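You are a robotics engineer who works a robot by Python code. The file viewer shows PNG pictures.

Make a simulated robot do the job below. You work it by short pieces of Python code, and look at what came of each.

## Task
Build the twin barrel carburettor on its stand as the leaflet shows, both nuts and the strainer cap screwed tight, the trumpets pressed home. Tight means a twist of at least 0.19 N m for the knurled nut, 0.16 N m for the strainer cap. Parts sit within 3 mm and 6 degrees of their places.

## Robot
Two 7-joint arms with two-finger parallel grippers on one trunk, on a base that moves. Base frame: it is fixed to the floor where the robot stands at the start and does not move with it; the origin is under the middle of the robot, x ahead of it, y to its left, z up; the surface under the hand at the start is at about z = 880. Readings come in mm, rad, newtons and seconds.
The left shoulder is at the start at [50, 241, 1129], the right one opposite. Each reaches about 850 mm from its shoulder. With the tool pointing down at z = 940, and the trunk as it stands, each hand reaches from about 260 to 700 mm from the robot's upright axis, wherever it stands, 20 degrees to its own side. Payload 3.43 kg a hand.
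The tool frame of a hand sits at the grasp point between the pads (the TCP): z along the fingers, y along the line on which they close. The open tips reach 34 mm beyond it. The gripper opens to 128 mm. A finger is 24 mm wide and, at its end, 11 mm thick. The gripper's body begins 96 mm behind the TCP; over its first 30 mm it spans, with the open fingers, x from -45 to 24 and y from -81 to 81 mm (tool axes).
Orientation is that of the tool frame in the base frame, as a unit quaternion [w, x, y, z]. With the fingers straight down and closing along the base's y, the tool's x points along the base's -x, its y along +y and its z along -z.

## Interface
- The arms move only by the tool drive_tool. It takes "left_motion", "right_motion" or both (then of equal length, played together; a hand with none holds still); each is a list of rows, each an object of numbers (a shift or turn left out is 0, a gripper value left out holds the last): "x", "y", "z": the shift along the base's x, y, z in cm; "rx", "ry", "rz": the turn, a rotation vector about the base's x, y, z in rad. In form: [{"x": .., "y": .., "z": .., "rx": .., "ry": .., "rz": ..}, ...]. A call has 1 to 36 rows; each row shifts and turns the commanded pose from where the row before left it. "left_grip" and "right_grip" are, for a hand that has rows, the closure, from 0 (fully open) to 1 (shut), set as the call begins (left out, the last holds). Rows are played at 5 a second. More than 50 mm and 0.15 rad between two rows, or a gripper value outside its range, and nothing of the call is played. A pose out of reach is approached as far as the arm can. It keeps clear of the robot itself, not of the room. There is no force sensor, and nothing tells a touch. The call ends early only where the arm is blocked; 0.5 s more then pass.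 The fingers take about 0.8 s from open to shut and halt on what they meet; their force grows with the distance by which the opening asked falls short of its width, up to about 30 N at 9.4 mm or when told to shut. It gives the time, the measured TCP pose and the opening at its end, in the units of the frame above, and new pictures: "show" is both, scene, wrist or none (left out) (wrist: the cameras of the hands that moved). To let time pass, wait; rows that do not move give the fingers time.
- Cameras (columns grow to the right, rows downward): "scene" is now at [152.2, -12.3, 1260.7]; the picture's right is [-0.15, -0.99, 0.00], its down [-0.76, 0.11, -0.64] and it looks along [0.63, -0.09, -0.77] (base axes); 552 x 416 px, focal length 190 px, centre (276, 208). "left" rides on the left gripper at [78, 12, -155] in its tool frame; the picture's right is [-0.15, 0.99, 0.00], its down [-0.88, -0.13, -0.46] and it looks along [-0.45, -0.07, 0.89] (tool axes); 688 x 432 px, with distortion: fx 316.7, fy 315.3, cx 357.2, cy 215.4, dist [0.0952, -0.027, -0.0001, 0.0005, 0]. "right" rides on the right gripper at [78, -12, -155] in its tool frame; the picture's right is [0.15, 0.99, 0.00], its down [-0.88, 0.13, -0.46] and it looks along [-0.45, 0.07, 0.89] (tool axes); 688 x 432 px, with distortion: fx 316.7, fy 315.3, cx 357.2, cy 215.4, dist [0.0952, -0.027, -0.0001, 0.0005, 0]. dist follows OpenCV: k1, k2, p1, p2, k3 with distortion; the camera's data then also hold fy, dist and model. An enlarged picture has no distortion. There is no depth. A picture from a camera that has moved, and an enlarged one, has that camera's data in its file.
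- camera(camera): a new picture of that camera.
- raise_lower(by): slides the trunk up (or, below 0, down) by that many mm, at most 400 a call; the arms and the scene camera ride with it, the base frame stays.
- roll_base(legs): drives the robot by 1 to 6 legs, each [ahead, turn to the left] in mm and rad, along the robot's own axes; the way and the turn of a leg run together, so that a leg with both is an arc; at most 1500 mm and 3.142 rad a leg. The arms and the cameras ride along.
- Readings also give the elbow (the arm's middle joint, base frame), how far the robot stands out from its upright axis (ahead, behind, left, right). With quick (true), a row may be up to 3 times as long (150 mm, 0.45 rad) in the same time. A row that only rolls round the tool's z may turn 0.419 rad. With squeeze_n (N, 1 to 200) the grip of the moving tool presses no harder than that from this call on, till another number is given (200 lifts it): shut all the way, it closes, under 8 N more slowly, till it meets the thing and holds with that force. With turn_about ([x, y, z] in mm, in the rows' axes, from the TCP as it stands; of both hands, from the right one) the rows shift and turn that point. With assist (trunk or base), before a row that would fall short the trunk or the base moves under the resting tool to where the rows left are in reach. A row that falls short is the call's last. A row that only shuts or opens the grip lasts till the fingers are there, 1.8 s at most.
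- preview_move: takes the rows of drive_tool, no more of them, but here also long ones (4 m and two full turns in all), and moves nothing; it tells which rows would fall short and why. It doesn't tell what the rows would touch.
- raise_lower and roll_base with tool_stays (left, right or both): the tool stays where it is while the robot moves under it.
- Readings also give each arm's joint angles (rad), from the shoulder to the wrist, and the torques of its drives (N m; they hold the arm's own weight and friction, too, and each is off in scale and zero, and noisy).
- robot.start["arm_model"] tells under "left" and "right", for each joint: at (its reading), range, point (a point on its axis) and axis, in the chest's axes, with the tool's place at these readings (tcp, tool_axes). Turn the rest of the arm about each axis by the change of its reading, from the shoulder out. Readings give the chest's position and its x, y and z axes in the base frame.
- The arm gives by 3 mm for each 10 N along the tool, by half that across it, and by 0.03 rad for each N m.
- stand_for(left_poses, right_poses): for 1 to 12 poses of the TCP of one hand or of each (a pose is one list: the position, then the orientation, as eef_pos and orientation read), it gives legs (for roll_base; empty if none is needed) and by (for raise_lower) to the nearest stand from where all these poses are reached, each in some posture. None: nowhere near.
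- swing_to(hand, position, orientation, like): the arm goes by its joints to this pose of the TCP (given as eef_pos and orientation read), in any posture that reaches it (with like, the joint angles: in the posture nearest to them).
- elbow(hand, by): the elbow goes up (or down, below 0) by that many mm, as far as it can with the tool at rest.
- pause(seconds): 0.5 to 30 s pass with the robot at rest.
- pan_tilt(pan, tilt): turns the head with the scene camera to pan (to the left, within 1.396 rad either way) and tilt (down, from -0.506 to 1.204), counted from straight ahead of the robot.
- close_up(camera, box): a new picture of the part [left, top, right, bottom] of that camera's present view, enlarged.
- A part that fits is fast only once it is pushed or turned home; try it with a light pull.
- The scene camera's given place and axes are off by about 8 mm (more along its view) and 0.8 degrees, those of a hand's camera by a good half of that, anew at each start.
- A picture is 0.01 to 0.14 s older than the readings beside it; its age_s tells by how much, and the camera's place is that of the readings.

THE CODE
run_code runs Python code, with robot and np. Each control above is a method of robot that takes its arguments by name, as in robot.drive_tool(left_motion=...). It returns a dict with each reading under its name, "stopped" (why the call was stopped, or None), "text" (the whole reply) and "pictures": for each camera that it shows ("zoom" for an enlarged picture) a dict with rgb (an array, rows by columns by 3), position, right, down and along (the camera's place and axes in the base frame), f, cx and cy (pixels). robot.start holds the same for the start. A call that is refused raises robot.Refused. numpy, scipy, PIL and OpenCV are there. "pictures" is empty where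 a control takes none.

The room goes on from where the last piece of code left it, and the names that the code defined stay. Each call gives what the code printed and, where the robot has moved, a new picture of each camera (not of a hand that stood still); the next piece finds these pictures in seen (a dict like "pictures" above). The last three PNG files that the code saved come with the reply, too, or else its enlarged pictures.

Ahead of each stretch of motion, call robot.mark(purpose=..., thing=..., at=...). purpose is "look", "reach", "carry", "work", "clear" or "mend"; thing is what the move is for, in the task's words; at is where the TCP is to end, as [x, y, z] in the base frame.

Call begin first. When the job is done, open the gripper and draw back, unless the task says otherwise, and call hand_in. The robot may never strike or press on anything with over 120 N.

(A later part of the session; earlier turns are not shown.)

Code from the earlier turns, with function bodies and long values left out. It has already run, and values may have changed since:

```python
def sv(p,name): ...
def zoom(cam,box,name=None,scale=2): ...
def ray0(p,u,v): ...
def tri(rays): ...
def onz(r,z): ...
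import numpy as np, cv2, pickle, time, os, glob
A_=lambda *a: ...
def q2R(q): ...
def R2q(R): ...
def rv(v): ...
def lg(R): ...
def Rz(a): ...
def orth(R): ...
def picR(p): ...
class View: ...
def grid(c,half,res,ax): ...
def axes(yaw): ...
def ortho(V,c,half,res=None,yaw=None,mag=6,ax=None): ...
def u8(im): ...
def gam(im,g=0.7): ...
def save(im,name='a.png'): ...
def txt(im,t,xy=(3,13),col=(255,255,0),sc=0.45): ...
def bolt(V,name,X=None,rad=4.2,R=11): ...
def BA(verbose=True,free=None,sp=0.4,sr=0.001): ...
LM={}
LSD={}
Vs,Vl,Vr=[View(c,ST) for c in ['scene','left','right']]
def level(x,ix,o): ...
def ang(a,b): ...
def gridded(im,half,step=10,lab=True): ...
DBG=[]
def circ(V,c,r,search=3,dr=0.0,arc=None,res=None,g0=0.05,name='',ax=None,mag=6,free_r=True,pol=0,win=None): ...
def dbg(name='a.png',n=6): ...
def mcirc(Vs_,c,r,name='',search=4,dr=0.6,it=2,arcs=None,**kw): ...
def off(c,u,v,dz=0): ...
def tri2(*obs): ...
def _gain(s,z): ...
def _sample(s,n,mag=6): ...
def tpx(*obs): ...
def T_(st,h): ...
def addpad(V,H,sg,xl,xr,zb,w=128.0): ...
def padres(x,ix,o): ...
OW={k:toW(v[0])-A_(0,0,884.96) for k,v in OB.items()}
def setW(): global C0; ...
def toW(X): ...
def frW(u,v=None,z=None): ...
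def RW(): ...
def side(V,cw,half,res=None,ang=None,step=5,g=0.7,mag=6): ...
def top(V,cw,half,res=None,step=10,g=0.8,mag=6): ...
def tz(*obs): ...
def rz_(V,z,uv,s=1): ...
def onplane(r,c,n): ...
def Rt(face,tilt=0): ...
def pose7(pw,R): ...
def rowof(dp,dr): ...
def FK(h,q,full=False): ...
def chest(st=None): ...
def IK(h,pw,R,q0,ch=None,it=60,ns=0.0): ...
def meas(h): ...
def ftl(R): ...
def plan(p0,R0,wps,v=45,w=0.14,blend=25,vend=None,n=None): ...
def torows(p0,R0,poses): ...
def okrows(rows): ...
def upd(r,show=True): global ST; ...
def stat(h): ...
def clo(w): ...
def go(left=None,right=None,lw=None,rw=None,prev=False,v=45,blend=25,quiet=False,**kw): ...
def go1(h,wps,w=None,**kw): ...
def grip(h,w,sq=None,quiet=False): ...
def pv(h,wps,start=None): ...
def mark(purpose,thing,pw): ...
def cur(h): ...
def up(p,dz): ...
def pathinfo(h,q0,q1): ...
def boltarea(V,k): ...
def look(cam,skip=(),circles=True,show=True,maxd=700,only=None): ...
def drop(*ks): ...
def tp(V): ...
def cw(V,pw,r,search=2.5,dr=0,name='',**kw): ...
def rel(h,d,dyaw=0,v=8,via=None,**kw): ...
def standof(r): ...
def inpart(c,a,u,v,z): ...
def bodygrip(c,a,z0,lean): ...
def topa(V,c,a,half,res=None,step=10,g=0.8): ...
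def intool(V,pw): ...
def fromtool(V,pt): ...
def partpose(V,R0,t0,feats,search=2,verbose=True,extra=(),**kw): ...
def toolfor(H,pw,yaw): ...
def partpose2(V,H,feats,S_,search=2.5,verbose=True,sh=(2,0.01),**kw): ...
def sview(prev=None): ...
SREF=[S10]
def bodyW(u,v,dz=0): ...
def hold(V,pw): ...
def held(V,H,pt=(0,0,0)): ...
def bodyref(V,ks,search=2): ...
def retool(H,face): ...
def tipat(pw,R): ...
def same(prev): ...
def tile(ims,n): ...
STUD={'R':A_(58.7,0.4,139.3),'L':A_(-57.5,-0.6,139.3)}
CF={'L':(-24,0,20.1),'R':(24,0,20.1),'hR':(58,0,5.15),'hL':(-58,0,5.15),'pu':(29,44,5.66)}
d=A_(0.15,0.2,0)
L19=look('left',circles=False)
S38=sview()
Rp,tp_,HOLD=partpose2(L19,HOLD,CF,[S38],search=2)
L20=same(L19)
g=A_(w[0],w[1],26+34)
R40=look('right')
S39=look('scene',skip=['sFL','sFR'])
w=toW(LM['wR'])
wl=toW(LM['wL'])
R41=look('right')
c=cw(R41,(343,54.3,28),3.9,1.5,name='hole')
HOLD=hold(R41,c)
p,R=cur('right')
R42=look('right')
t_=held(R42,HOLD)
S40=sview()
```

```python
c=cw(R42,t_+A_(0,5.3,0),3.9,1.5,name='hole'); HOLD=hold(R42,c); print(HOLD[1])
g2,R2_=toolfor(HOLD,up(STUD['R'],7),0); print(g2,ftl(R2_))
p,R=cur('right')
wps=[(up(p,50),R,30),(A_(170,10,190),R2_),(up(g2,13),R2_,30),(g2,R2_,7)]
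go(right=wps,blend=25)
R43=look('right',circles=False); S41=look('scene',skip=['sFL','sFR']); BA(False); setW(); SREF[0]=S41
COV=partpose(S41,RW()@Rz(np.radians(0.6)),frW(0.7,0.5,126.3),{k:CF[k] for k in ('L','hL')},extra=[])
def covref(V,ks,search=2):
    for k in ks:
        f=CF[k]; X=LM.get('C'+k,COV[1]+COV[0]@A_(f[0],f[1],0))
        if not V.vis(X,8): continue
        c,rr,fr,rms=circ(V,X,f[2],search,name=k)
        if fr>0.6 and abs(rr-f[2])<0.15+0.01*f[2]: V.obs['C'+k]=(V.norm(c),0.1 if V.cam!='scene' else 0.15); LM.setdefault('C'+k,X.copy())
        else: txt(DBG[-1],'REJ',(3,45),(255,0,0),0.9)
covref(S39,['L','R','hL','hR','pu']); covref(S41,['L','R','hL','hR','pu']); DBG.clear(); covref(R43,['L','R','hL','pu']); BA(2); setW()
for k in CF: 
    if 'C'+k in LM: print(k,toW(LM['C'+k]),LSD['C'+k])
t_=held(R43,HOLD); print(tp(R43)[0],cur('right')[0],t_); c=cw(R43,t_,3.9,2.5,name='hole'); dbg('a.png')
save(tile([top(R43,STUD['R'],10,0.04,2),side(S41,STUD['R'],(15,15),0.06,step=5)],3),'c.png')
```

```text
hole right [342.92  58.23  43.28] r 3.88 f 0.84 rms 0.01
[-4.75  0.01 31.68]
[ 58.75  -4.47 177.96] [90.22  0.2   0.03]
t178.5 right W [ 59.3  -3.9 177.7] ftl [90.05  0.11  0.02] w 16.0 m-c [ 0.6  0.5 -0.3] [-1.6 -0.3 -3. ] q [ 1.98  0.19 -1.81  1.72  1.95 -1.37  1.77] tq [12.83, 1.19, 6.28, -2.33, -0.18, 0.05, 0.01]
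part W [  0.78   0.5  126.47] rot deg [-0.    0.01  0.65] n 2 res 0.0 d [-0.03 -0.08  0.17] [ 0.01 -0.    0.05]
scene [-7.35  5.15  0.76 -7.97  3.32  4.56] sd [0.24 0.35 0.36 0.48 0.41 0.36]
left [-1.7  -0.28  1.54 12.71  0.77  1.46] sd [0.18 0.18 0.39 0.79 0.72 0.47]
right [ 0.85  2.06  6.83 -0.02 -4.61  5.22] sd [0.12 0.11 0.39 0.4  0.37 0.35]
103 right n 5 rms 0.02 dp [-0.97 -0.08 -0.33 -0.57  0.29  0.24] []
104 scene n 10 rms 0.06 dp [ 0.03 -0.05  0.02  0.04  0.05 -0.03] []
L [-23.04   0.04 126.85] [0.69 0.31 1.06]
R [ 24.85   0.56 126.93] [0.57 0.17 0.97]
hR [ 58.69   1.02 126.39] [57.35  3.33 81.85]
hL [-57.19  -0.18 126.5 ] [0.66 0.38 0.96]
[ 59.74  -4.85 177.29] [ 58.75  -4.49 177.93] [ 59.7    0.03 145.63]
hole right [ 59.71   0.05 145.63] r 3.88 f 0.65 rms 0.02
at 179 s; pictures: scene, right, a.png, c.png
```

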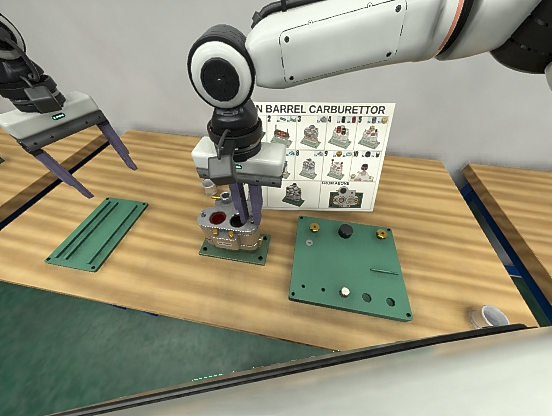

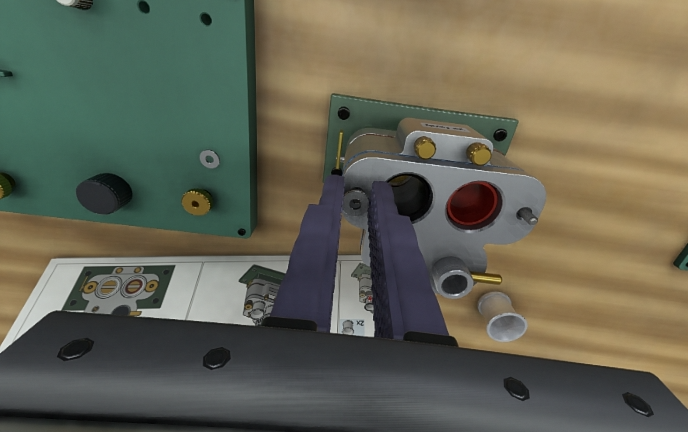

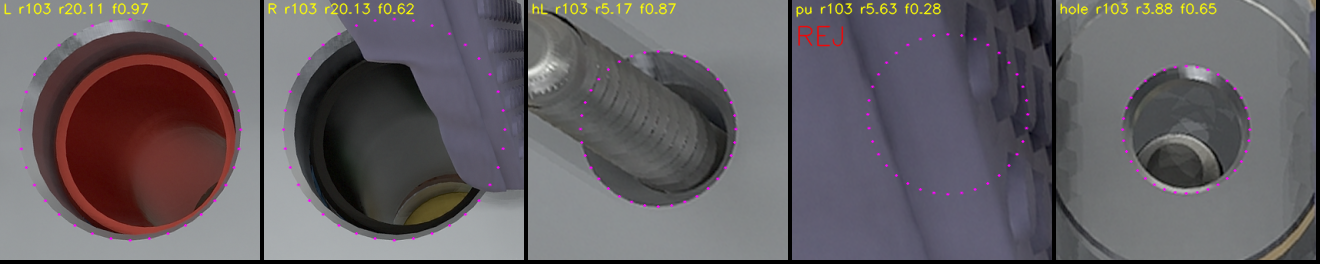

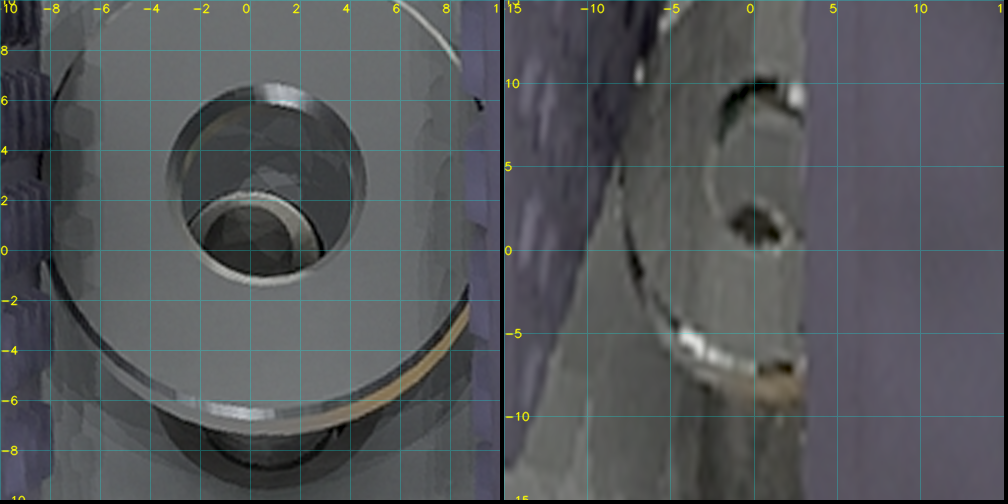

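```python
p,R=cur('right'); d=A_(-0.85,0.3,0)
go(right=[(up(p+d,-2),R,2.5),(up(p+d,-16.5),R,3.5)],blend=0)
R44=look('right',circles=False); covref(R44,['L','hL']); BA(False); setW()
t_=held(R44,HOLD); print(tp(R44)[0],cur('right')[0],t_); c=cw(R44,t_,8.75,2.5,name='rim'); dbg('a.png')
save(tile([top(R44,t_,12,0.04,2),side(sview(),t_,(15,15),0.06,step=5)],3),'c.png')
```

```text
t180.1 right W [ 59.   -4.9 162.5] ftl [90.05  0.11  0.02] w 16.0 m-c [ 1.  -0.8  1.1] [-1.6 -0.3 -3. ] q [ 1.96  0.18 -1.83  1.73  1.92 -1.34  1.78] tq [12.77, 0.34, 6.58, -2.16, -0.11, 0.05, -0.02]
[ 58.33  -5.03 162.12] [ 57.89  -4.19 161.42] [ 58.29  -0.18 130.46]
rim right [ 58.31  -0.09 130.46] r 8.75 f 0.82 rms 0.05
at 180 s; pictures: scene, right, a.png, c.png
```

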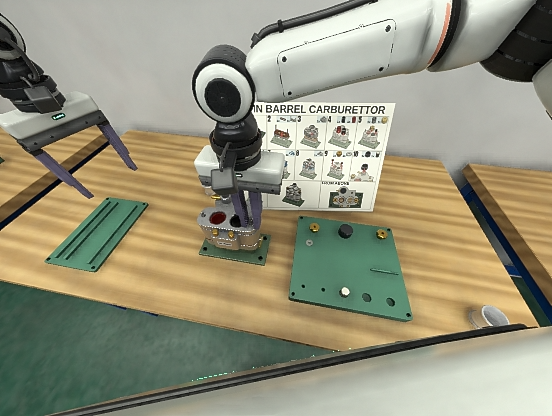

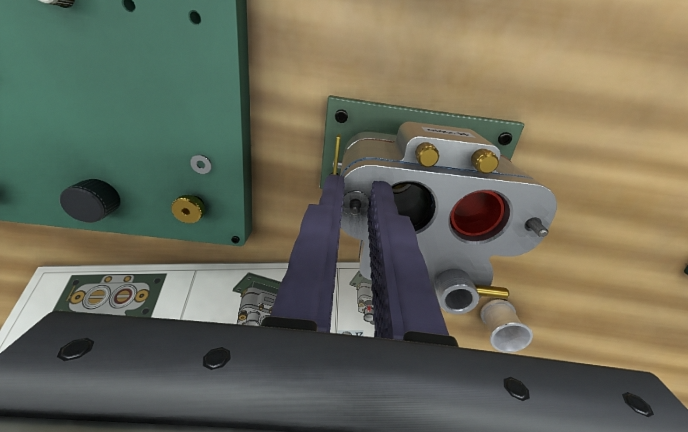

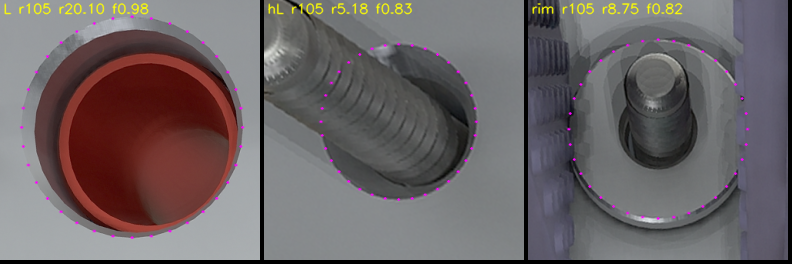

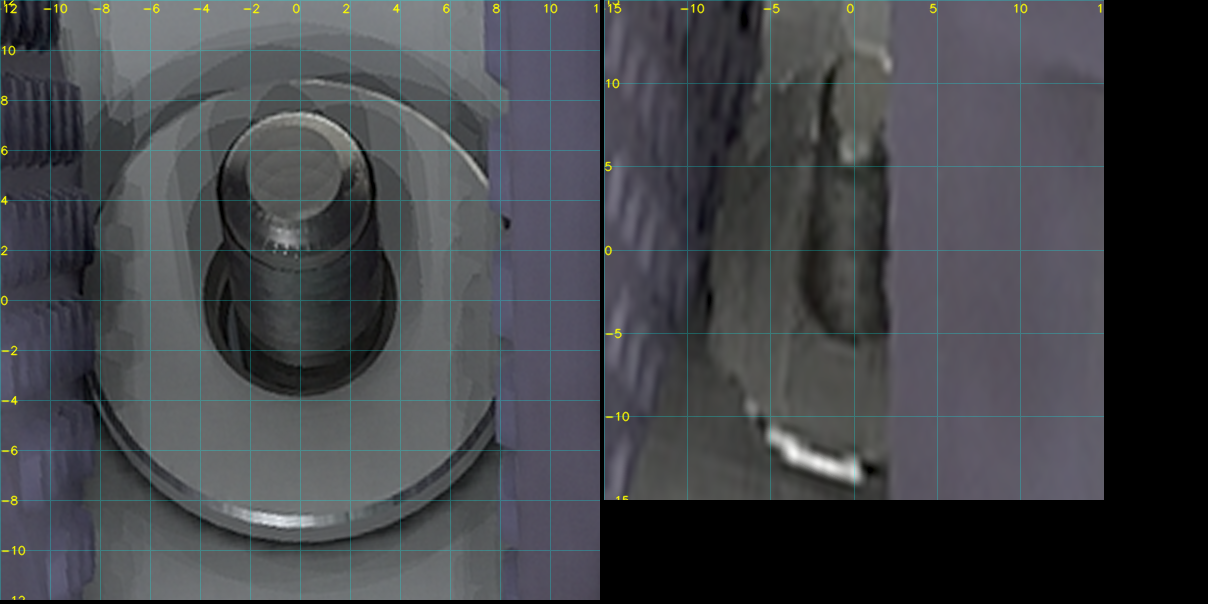

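```python
mark('clear','right washer',(58,-4,190))
grip('right',28,quiet=True)
R45=same(R44); cw(R45,(58.5,0.2,128.4),8.75,2,name='washer R'); 
p,R=cur('right'); w=toW(LM['wL']); g=A_(w[0],w[1],26+34)
go(right=[(up(p,26),R,14)],quiet=True)
mark('reach','left washer',g)
go(right=[(A_(150,15,183),Rt(90,0.2),35),(up(g,70),Rt(90,0.2),35),(up(g,20),Rt(90,0.2),25),(up(g,3.2),Rt(90,0.2),8)],rw=30,blend=25)
R46=look('right'); S42=look('scene',skip=['sFL','sFR']); covref(S42,['L','R','hL','pu']); BA(False); setW(); SREF[0]=S42; save(tile(R46.ims+S42.ims,12),'b.png')
print(tp(R46)[0],ftl(tp(R46)[1]),g); c=cw(R46,(w[0],w[1],28),3.88,1.5,name='hole'); print(intool(R46,c)); cw(S42,(58.5,0.2,128.4),8.85,2,name='washer R'); dbg('a.png')
```

```text
washer R right [ 58.47   0.06 128.4 ] r 8.69 f 0.75 rms 0.03
t184.0 right W [196.1  26.5  61.6] ftl [90.05  0.04 -0.23] w 30.4 m-c [-0.4 -2.1 -1.6] [-2.8 -3.9  0.8] q [ 1.83  0.6  -2.04  2.05  1.62 -1.19  1.73] tq [12.26, -0.68, 6.23, -1.33, -0.04, -0.05, -0.13]
[196.57  27.52  62.89] [90.21 -0.15 -0.11] [196.54  28.53  60.  ]
hole right [196.52  28.61  28.  ] r 3.89 f 0.99 rms 0.01
[-1.19  0.11 34.88]
washer R scene [ 58.41  -0.33 128.4 ] r 9.07 f 0.68 rms 0.11
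at 184 s; pictures: scene, right, b.png, a.png
```

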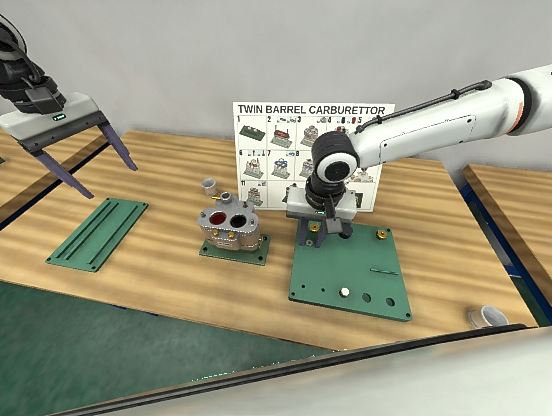

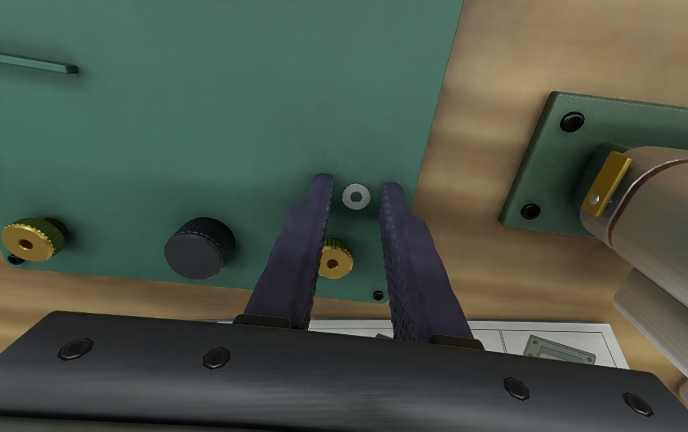

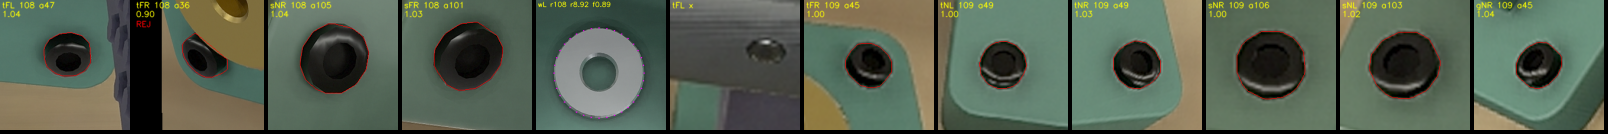

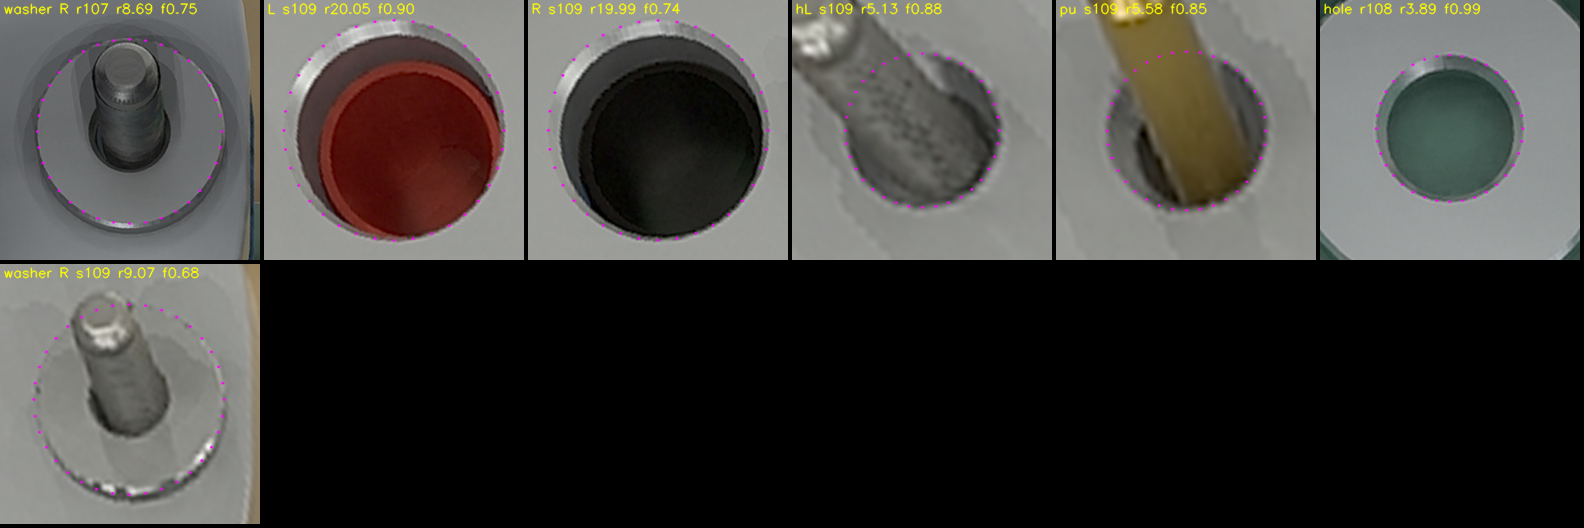

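```python
drop('wL')
p,R=cur('right')
go(right=[(p+A_(0,0.9,-2.8),R,2)],rw=23)
grip('right',0,sq=10)
p,R=cur('right'); mark('carry','left washer',(-57.5,-0.6,161))
R47=look('right'); BA(False); setW(); print(tp(R47)[0],ftl(tp(R47)[1]))
c=cw(R47,(196.5,28.6,28),3.88,6,name='hole'); HOLD=hold(R47,c); print(HOLD[1])
go(right=[(up(p,15),R,6)])
R48=look('right'); BA(False); setW(); t_=held(R48,HOLD); print(t_); c=cw(R48,t_,3.88,1.5,name='hole'); cw(R48,t_,8.75,1.5,name='rim'); dbg('a.png')
save(tile([top(R48,t_,12,0.04,2)],3),'c.png')
```

```text
t184.8 right W [195.5  28.8  59.5] ftl [90.05  0.04 -0.23] w 25.0 m-c [-1.1 -0.7 -1. ] [-2.8 -3.9  0.8] q [ 1.82  0.59 -2.04  2.05  1.61 -1.19  1.72] tq [12.31, -0.94, 6.03, -0.74, -0.05, -0.06, -0.03]
t185.8 right W [195.5  28.8  59.5] ftl [90.05  0.04 -0.23] w 16.6 m-c [-1.1 -0.7 -1. ] [-2.8 -3.9  0.8] q [ 1.82  0.59 -2.04  2.05  1.61 -1.19  1.72] tq [11.91, -0.85, 6.51, -0.62, -0.09, -0.01, -0.08]
[196.01  28.79  59.93] [90.25 -0.07 -0.09]
hole right [196.05  29.79  28.  ] r 3.88 f 0.98 rms 0.01
[-1.04  0.   31.92]
t186.9 right W [195.9  30.   75.4] ftl [90.05  0.04 -0.23] w 16.6 m-c [-0.6  0.5 -0.1] [-2.8 -3.9  0.8] q [ 1.85  0.6  -2.02  2.05  1.65 -1.22  1.71] tq [12.25, -0.72, 6.2, -0.94, -0.05, -0.04, -0.05]
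[196.    30.39  43.6 ]
hole right [195.99  30.39  43.6 ] r 3.88 f 0.87 rms 0.02
rim right [195.94  30.46  43.6 ] r 8.74 f 0.71 rms 0.04
at 187 s; pictures: scene, right, a.png, c.png
```

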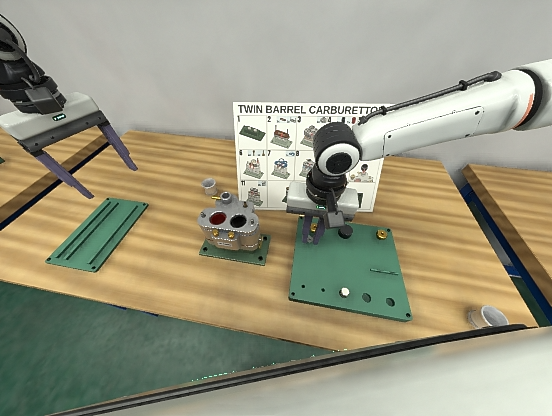

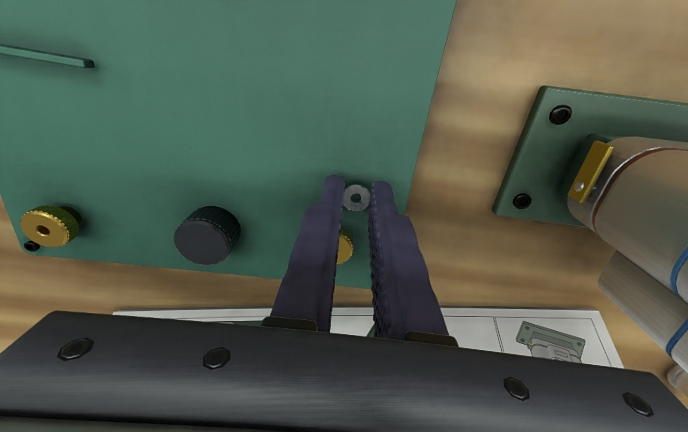

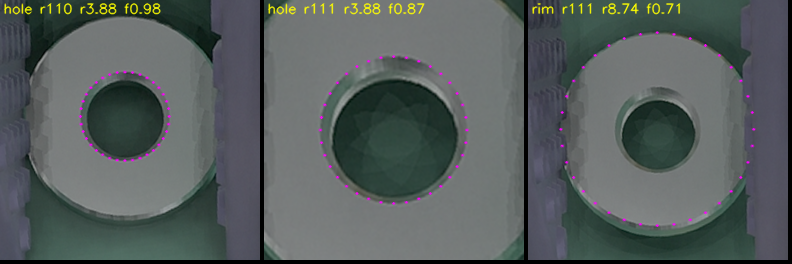

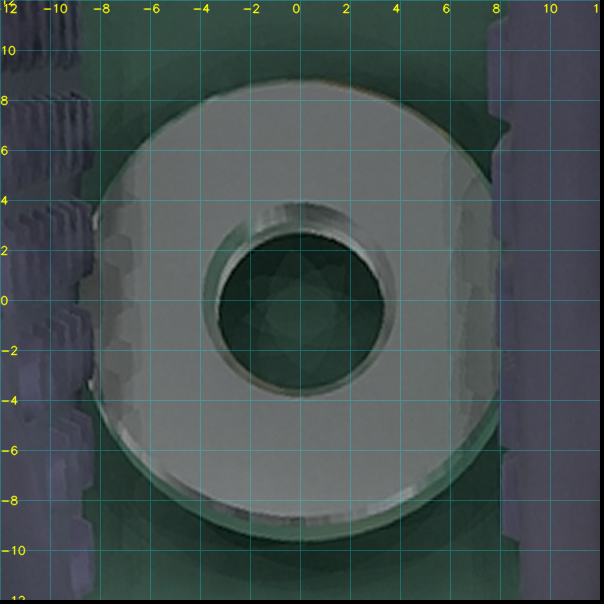

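```python
HOLD=hold(R48,c)
g2,R2_=toolfor(HOLD,up(STUD['L'],7),0); print(g2,ftl(R2_))
p,R=cur('right')
wps=[(A_(185,25,150),R,35),(A_(110,0,194),R2_,35),(up(g2,15),R2_,35),(g2,R2_,7)]
go(right=wps,blend=25)
R49=look('right',circles=False); covref(R49,['L','R','pu']); BA(False); setW()
t_=held(R49,HOLD); print(tp(R49)[0],cur('right')[0],t_); c=cw(R49,t_,3.88,2.5,name='hole'); dbg('a.png')
save(tile([top(R49,STUD['L'],10,0.04,2),side(sview(),STUD['L'],(15,15),0.06,step=5)],3),'c.png')
```

```text
[-57.54  -1.61 178.22] [90.21 -0.05 -0.11]
t190.0 right W [-58.7  -3.6 177.1] ftl [90.05  0.06 -0.34] w 16.6 m-c [-1.2 -2.  -1.2] [ 1.8 -4.1 -2.8] q [ 1.91 -0.2  -1.79  1.17  1.99 -1.45  1.63] tq [13.17, 2.47, 5.67, -2.55, -0.15, 0.09, 0.02]
[-57.93  -2.89 177.8 ] [-57.52  -1.6  178.26] [-57.87  -1.84 145.88]
hole right [-57.85  -1.81 145.88] r 3.88 f 0.74 rms 0.01
at 190 s; pictures: scene, right, a.png, c.png
```

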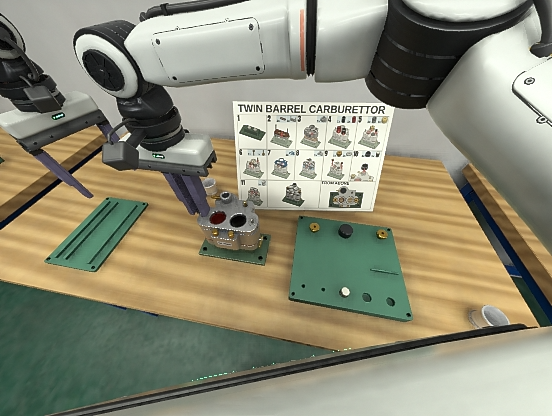

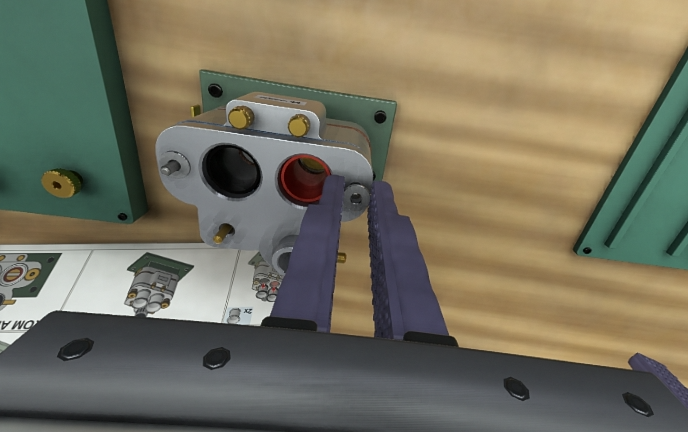

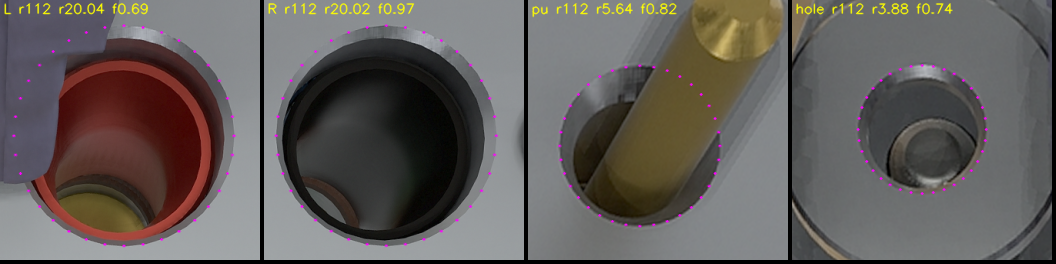

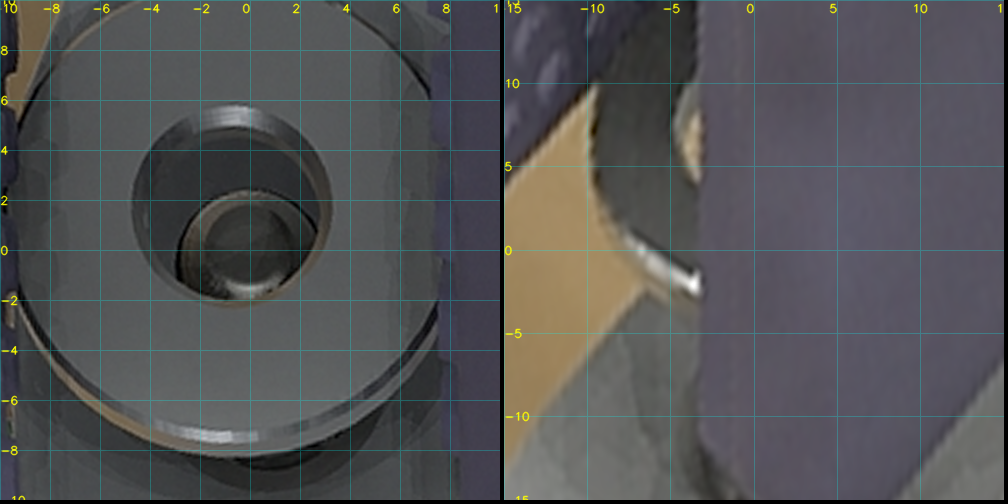

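```python
p,R=cur('right'); d=A_(0.2,1.05,0)
go(right=[(up(p+d,-2),R,2.5),(up(p+d,-17),R,3.5)],blend=0)
R50=look('right',circles=False); covref(R50,['R','pu']); BA(False); setW(); DBG.clear()
t_=held(R50,HOLD); print(tp(R50)[0],cur('right')[0],t_); c=cw(R50,t_,8.75,2.5,name='rim')
nL=toW(mcirc([Vl,Vr],frW(OW['nutL']+A_(.4,0,1)),4.2,'nL',search=1,dr=0.3,it=1)[0]); nR=toW(mcirc([Vl,Vr],frW(OW['nutR']+A_(.4,0,1)),4.2,'nR',search=1,dr=0.3,it=1)[0]); dbg('a.png')
S43=sview()
save(tile([top(R50,t_,12,0.04,2),side(S43,up(nL,-9),(18,25),0.08),side(R50,up(nL,-9),(18,25),0.08),side(S43,(289.7,74.5,37),(22,25),0.08)],4),'c.png')
```

```text
t191.5 right W [-56.5  -0.5 160.6] ftl [90.05  0.06 -0.34] w 16.6 m-c [ 0.8  0.  -0.7] [ 1.8 -4.1 -2.8] q [ 1.88 -0.2  -1.81  1.18  1.97 -1.42  1.64] tq [13.31, 1.99, 6.17, -2.6, -0.11, 0.07, -0.01]
[-56.9   -0.9  160.89] [-57.33  -0.55 161.25] [-56.85   0.13 128.96]
rim right [-56.83  -0.44 128.96] r 8.77 f 0.63 rms 0.04
nL [ 476.05 -151.63  925.04] W [205.92  69.66  45.23] r 3.88 [3.88, 3.88] miss [0. 0.] f [0.8, 0.91]
nR [ 428.07 -322.63  925.17] W [383.25  79.34  45.36] r 3.85 [3.81, 3.87] miss [0.03 0.03] f [0.75, 0.82]
at 192 s; pictures: scene, right, a.png, c.png
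```

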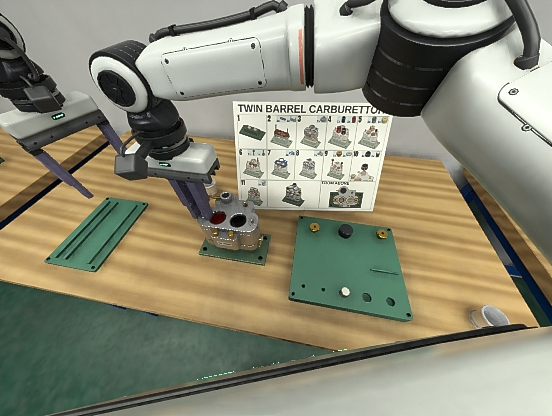

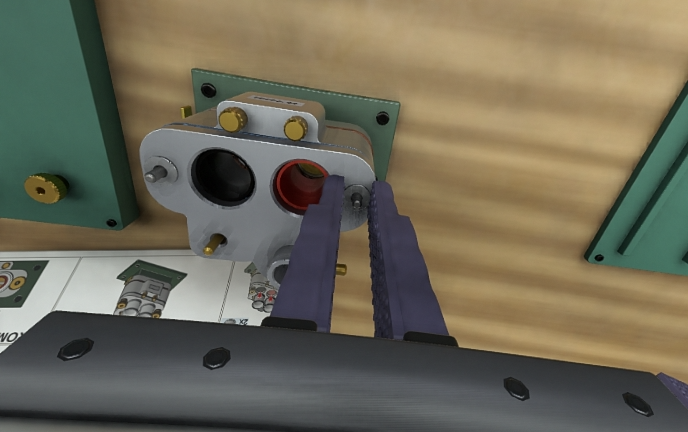

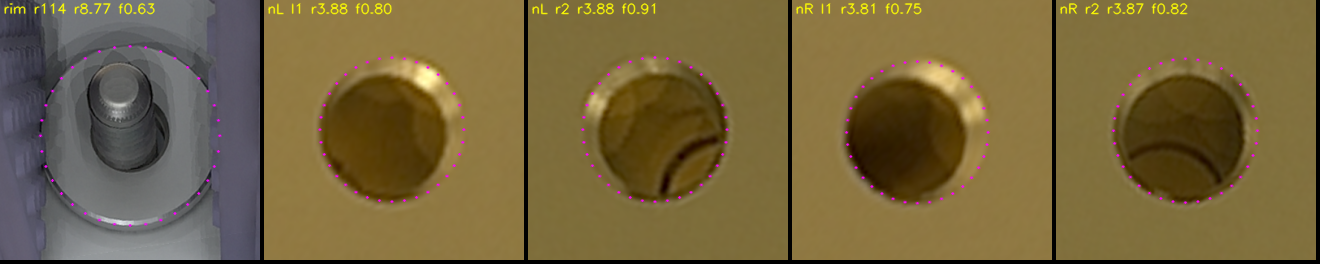

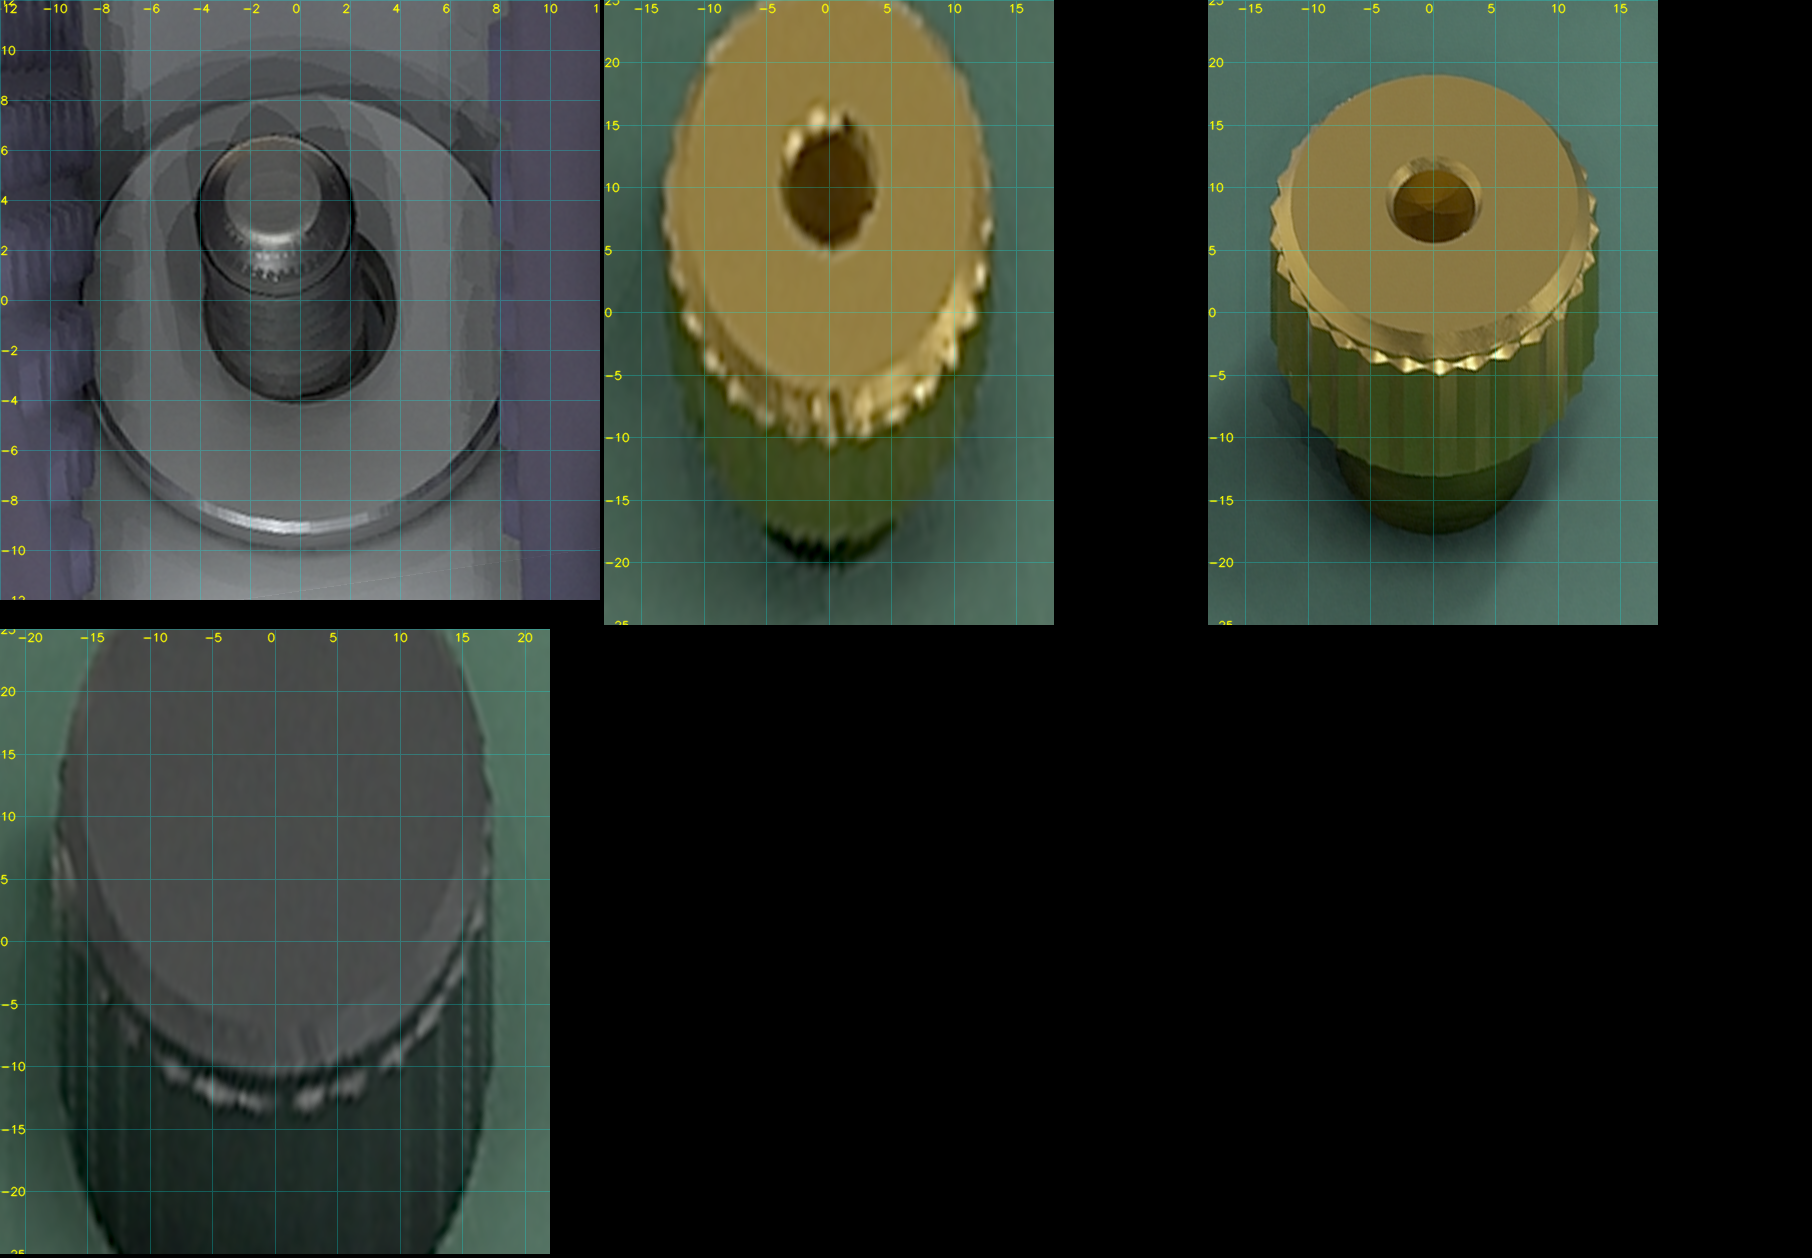

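```python
mark('clear','left washer',(-57,0,192))
grip('right',28,quiet=True)
R51=same(R50); cw(R51,(-57.3,-0.4,128.4),8.75,2,name='washer L')
p,R=cur('right'); g=A_(nL[0],nL[1],nL[2]-9.3+34)
go(right=[(up(p,30),R,14)],quiet=True)
wps=[(A_(120,40,190),Rt(160)),(up(g,50),Rt(215),35),(g,Rt(215),10)]
go(right=wps,prev=True,blend=25)
mark('reach','first knurled nut',g)
go(right=wps,rw=40,blend=25)
R52=look('right'); BA(False); setW(); save(tile(R52.ims,12),'b.png')
print(tp(R52)[0],ftl(tp(R52)[1]),g); c=cw(R52,nL,3.88,1.5,name='hole'); cw(R52,nL,11.4,1.5,0.3,name='top'); print(intool(R52,c)); dbg('a.png')
save(top(R52,nL,15,0.04,2),'c.png')
```

```text
washer L right [-56.93  -0.36 128.4 ] r 8.69 f 0.86 rms 0.02
preview 22 every row is in reach
t198.2 right W [206.6  68.8  69.6] ftl [215.06   0.07  -0.09] w 40.3 m-c [ 0.7 -0.9 -0.3] [0.6 1.9 1.1] q [ 1.65  0.7  -1.81  1.95  1.56 -1.37 -0.61] tq [12.85, -1.18, 6.67, -0.45, -0.17, 0.06, -0.02]
[206.52  69.44  68.79] [215.28   0.02  -0.05] [205.92  69.66  69.93]
hole right [205.76  69.53  45.23] r 3.86 f 1.00 rms 0.01
top right [205.76  69.53  45.23] r 11.49 f 1.00 rms 0.02
[-0.56 -0.49 23.57]
at 198 s; pictures: scene, right, b.png, a.png, c.png
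```

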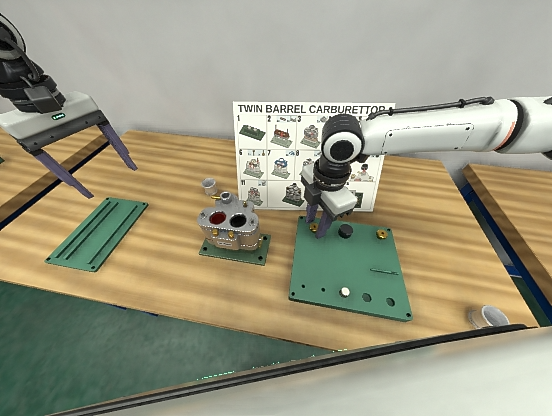

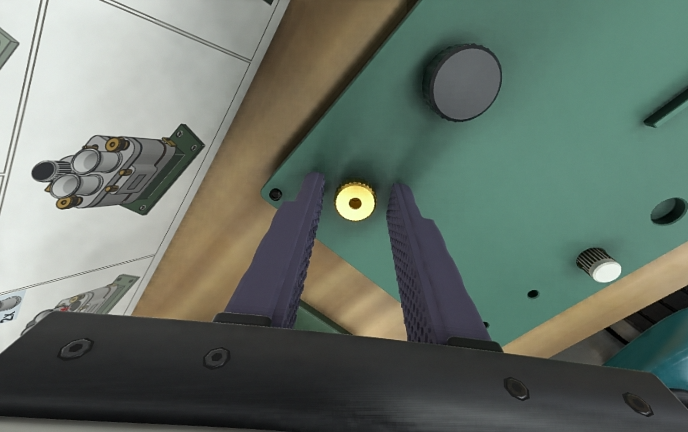

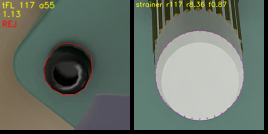

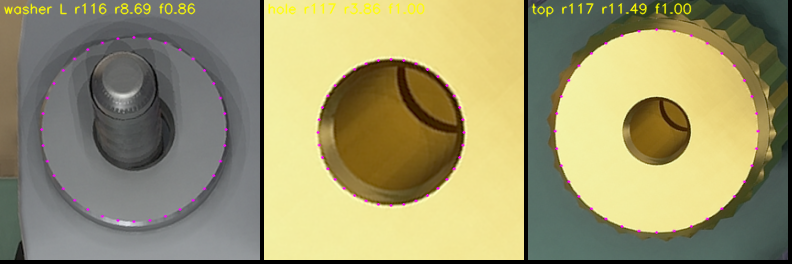

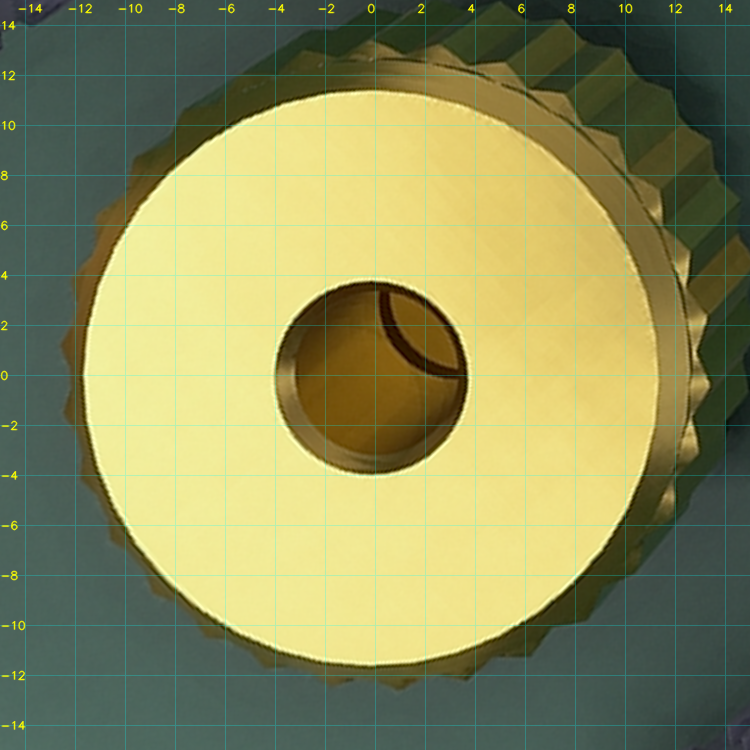

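```python
rel('right',(-0.7,0.1,0),w=31,quiet=True)
grip('right',0,sq=15)
R53=look('right'); BA(False); setW(); c=cw(R53,nL,11.49,2.5,name='top'); HOLD=hold(R53,c); print(HOLD[1],ftl(tp(R53)[1]))
g2,R2_=toolfor(HOLD,up(STUD['L'],19.2+6),125); print(g2,ftl(R2_))
p,R=cur('right'); mark('carry','first knurled nut',up(g2,-14))
wps=[(up(p,35),R,20),(A_(150,30,195),Rt(260),35),(A_(40,0,204),Rt(310),35),(up(g2,14),R2_,35),(g2,R2_,7)]
go(right=wps,prev=True,blend=25)
```

```text
t200.1 right W [206.3  69.1  69.2] ftl [215.06   0.07  -0.09] w 23.7 m-c [ 1.1 -0.7 -0.7] [0.6 1.9 1.1] q [ 1.65  0.69 -1.81  1.95  1.56 -1.37 -0.61] tq [12.86, -0.97, 6.52, -0.52, -0.16, 0.04, -0.01]
top right [205.97  69.47  45.23] r 11.51 f 1.00 rms 0.02
[ 0.28  0.03 24.22] [215.23   0.    -0.16]
[-57.22  -0.66 188.72] [-19.77   0.    -0.16]
preview 21 every row is in reach
at 200 s; pictures: scene, right, 1162_zoom.png, 1163_zoom.png, 1164_zoom.png
```

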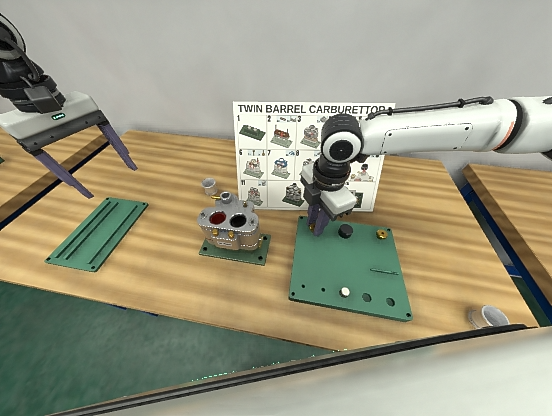

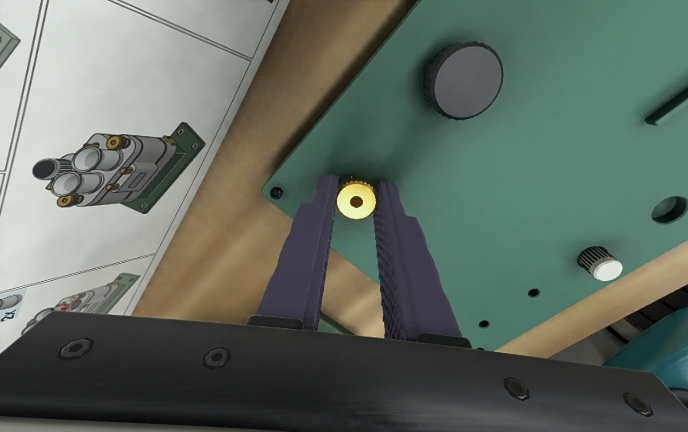

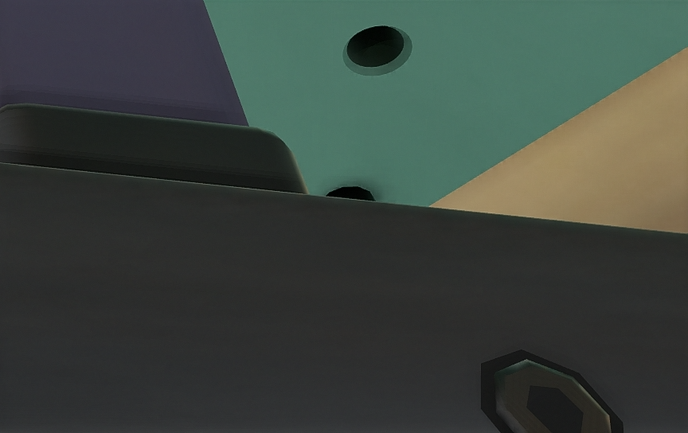

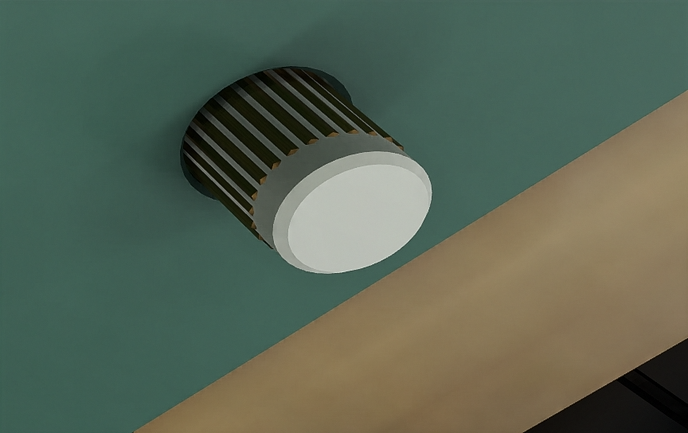

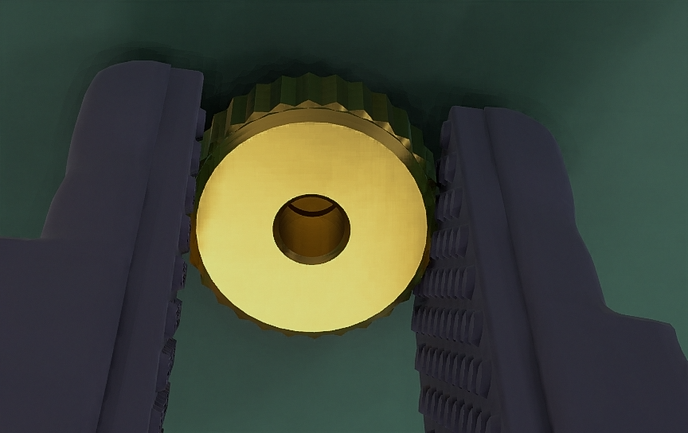

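```python
print(wps); print(g2, ftl(R2_)); print(HOLD); print(cur('right')); print(cur('left'))
import glob, inspect
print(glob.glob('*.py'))
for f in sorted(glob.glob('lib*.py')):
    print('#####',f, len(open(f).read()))
```

```text
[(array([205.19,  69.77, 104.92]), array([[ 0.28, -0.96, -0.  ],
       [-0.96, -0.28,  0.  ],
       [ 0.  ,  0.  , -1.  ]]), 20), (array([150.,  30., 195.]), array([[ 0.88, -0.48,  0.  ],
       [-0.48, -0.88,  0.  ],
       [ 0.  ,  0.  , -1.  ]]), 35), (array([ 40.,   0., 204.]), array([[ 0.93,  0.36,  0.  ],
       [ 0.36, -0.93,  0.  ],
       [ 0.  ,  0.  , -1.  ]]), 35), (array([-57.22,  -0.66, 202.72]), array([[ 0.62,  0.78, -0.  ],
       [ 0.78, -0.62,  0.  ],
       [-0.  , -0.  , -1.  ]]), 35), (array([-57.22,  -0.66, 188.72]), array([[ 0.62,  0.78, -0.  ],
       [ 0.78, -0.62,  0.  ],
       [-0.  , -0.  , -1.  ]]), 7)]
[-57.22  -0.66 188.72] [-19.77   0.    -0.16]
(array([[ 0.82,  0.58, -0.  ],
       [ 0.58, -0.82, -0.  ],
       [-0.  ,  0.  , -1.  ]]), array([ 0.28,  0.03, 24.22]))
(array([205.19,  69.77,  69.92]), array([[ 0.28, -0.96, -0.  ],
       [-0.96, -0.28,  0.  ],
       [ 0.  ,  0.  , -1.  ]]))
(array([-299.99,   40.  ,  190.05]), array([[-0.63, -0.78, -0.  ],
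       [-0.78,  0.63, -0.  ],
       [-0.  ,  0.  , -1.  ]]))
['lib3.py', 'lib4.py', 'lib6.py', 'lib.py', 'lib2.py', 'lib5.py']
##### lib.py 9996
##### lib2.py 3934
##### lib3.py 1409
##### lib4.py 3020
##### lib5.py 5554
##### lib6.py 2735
at 200 s; pictures: none, as the robot has not moved
```

```python
mark('carry','first knurled nut',g2)
go(right=wps,blend=25)
V=look('right',circles=False,skip=['sFL','sFR']); 
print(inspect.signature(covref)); 
try:
    covref(V,['L','R','hL','hR','pu'])
except Exception as e: print('err',e)
BA(3); setW(); print(tp(V)); dbg('a.png')
VN=V
```

```text
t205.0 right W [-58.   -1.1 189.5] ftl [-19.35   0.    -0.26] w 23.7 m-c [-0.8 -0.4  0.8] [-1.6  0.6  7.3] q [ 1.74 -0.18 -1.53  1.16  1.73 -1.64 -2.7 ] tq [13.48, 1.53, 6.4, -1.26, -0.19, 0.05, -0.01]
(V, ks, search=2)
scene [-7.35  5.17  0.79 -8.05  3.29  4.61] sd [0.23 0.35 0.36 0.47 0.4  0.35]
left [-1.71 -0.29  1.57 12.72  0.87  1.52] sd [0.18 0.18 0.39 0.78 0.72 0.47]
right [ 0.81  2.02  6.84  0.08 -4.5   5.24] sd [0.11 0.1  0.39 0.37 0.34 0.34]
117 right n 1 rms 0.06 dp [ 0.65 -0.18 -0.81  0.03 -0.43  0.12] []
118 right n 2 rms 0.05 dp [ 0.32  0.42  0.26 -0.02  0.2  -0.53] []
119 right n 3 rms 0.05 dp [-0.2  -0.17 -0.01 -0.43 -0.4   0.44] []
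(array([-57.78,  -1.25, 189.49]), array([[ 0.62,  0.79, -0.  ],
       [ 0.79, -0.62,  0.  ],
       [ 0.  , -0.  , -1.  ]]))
at 205 s; pictures: scene, right, a.png
```

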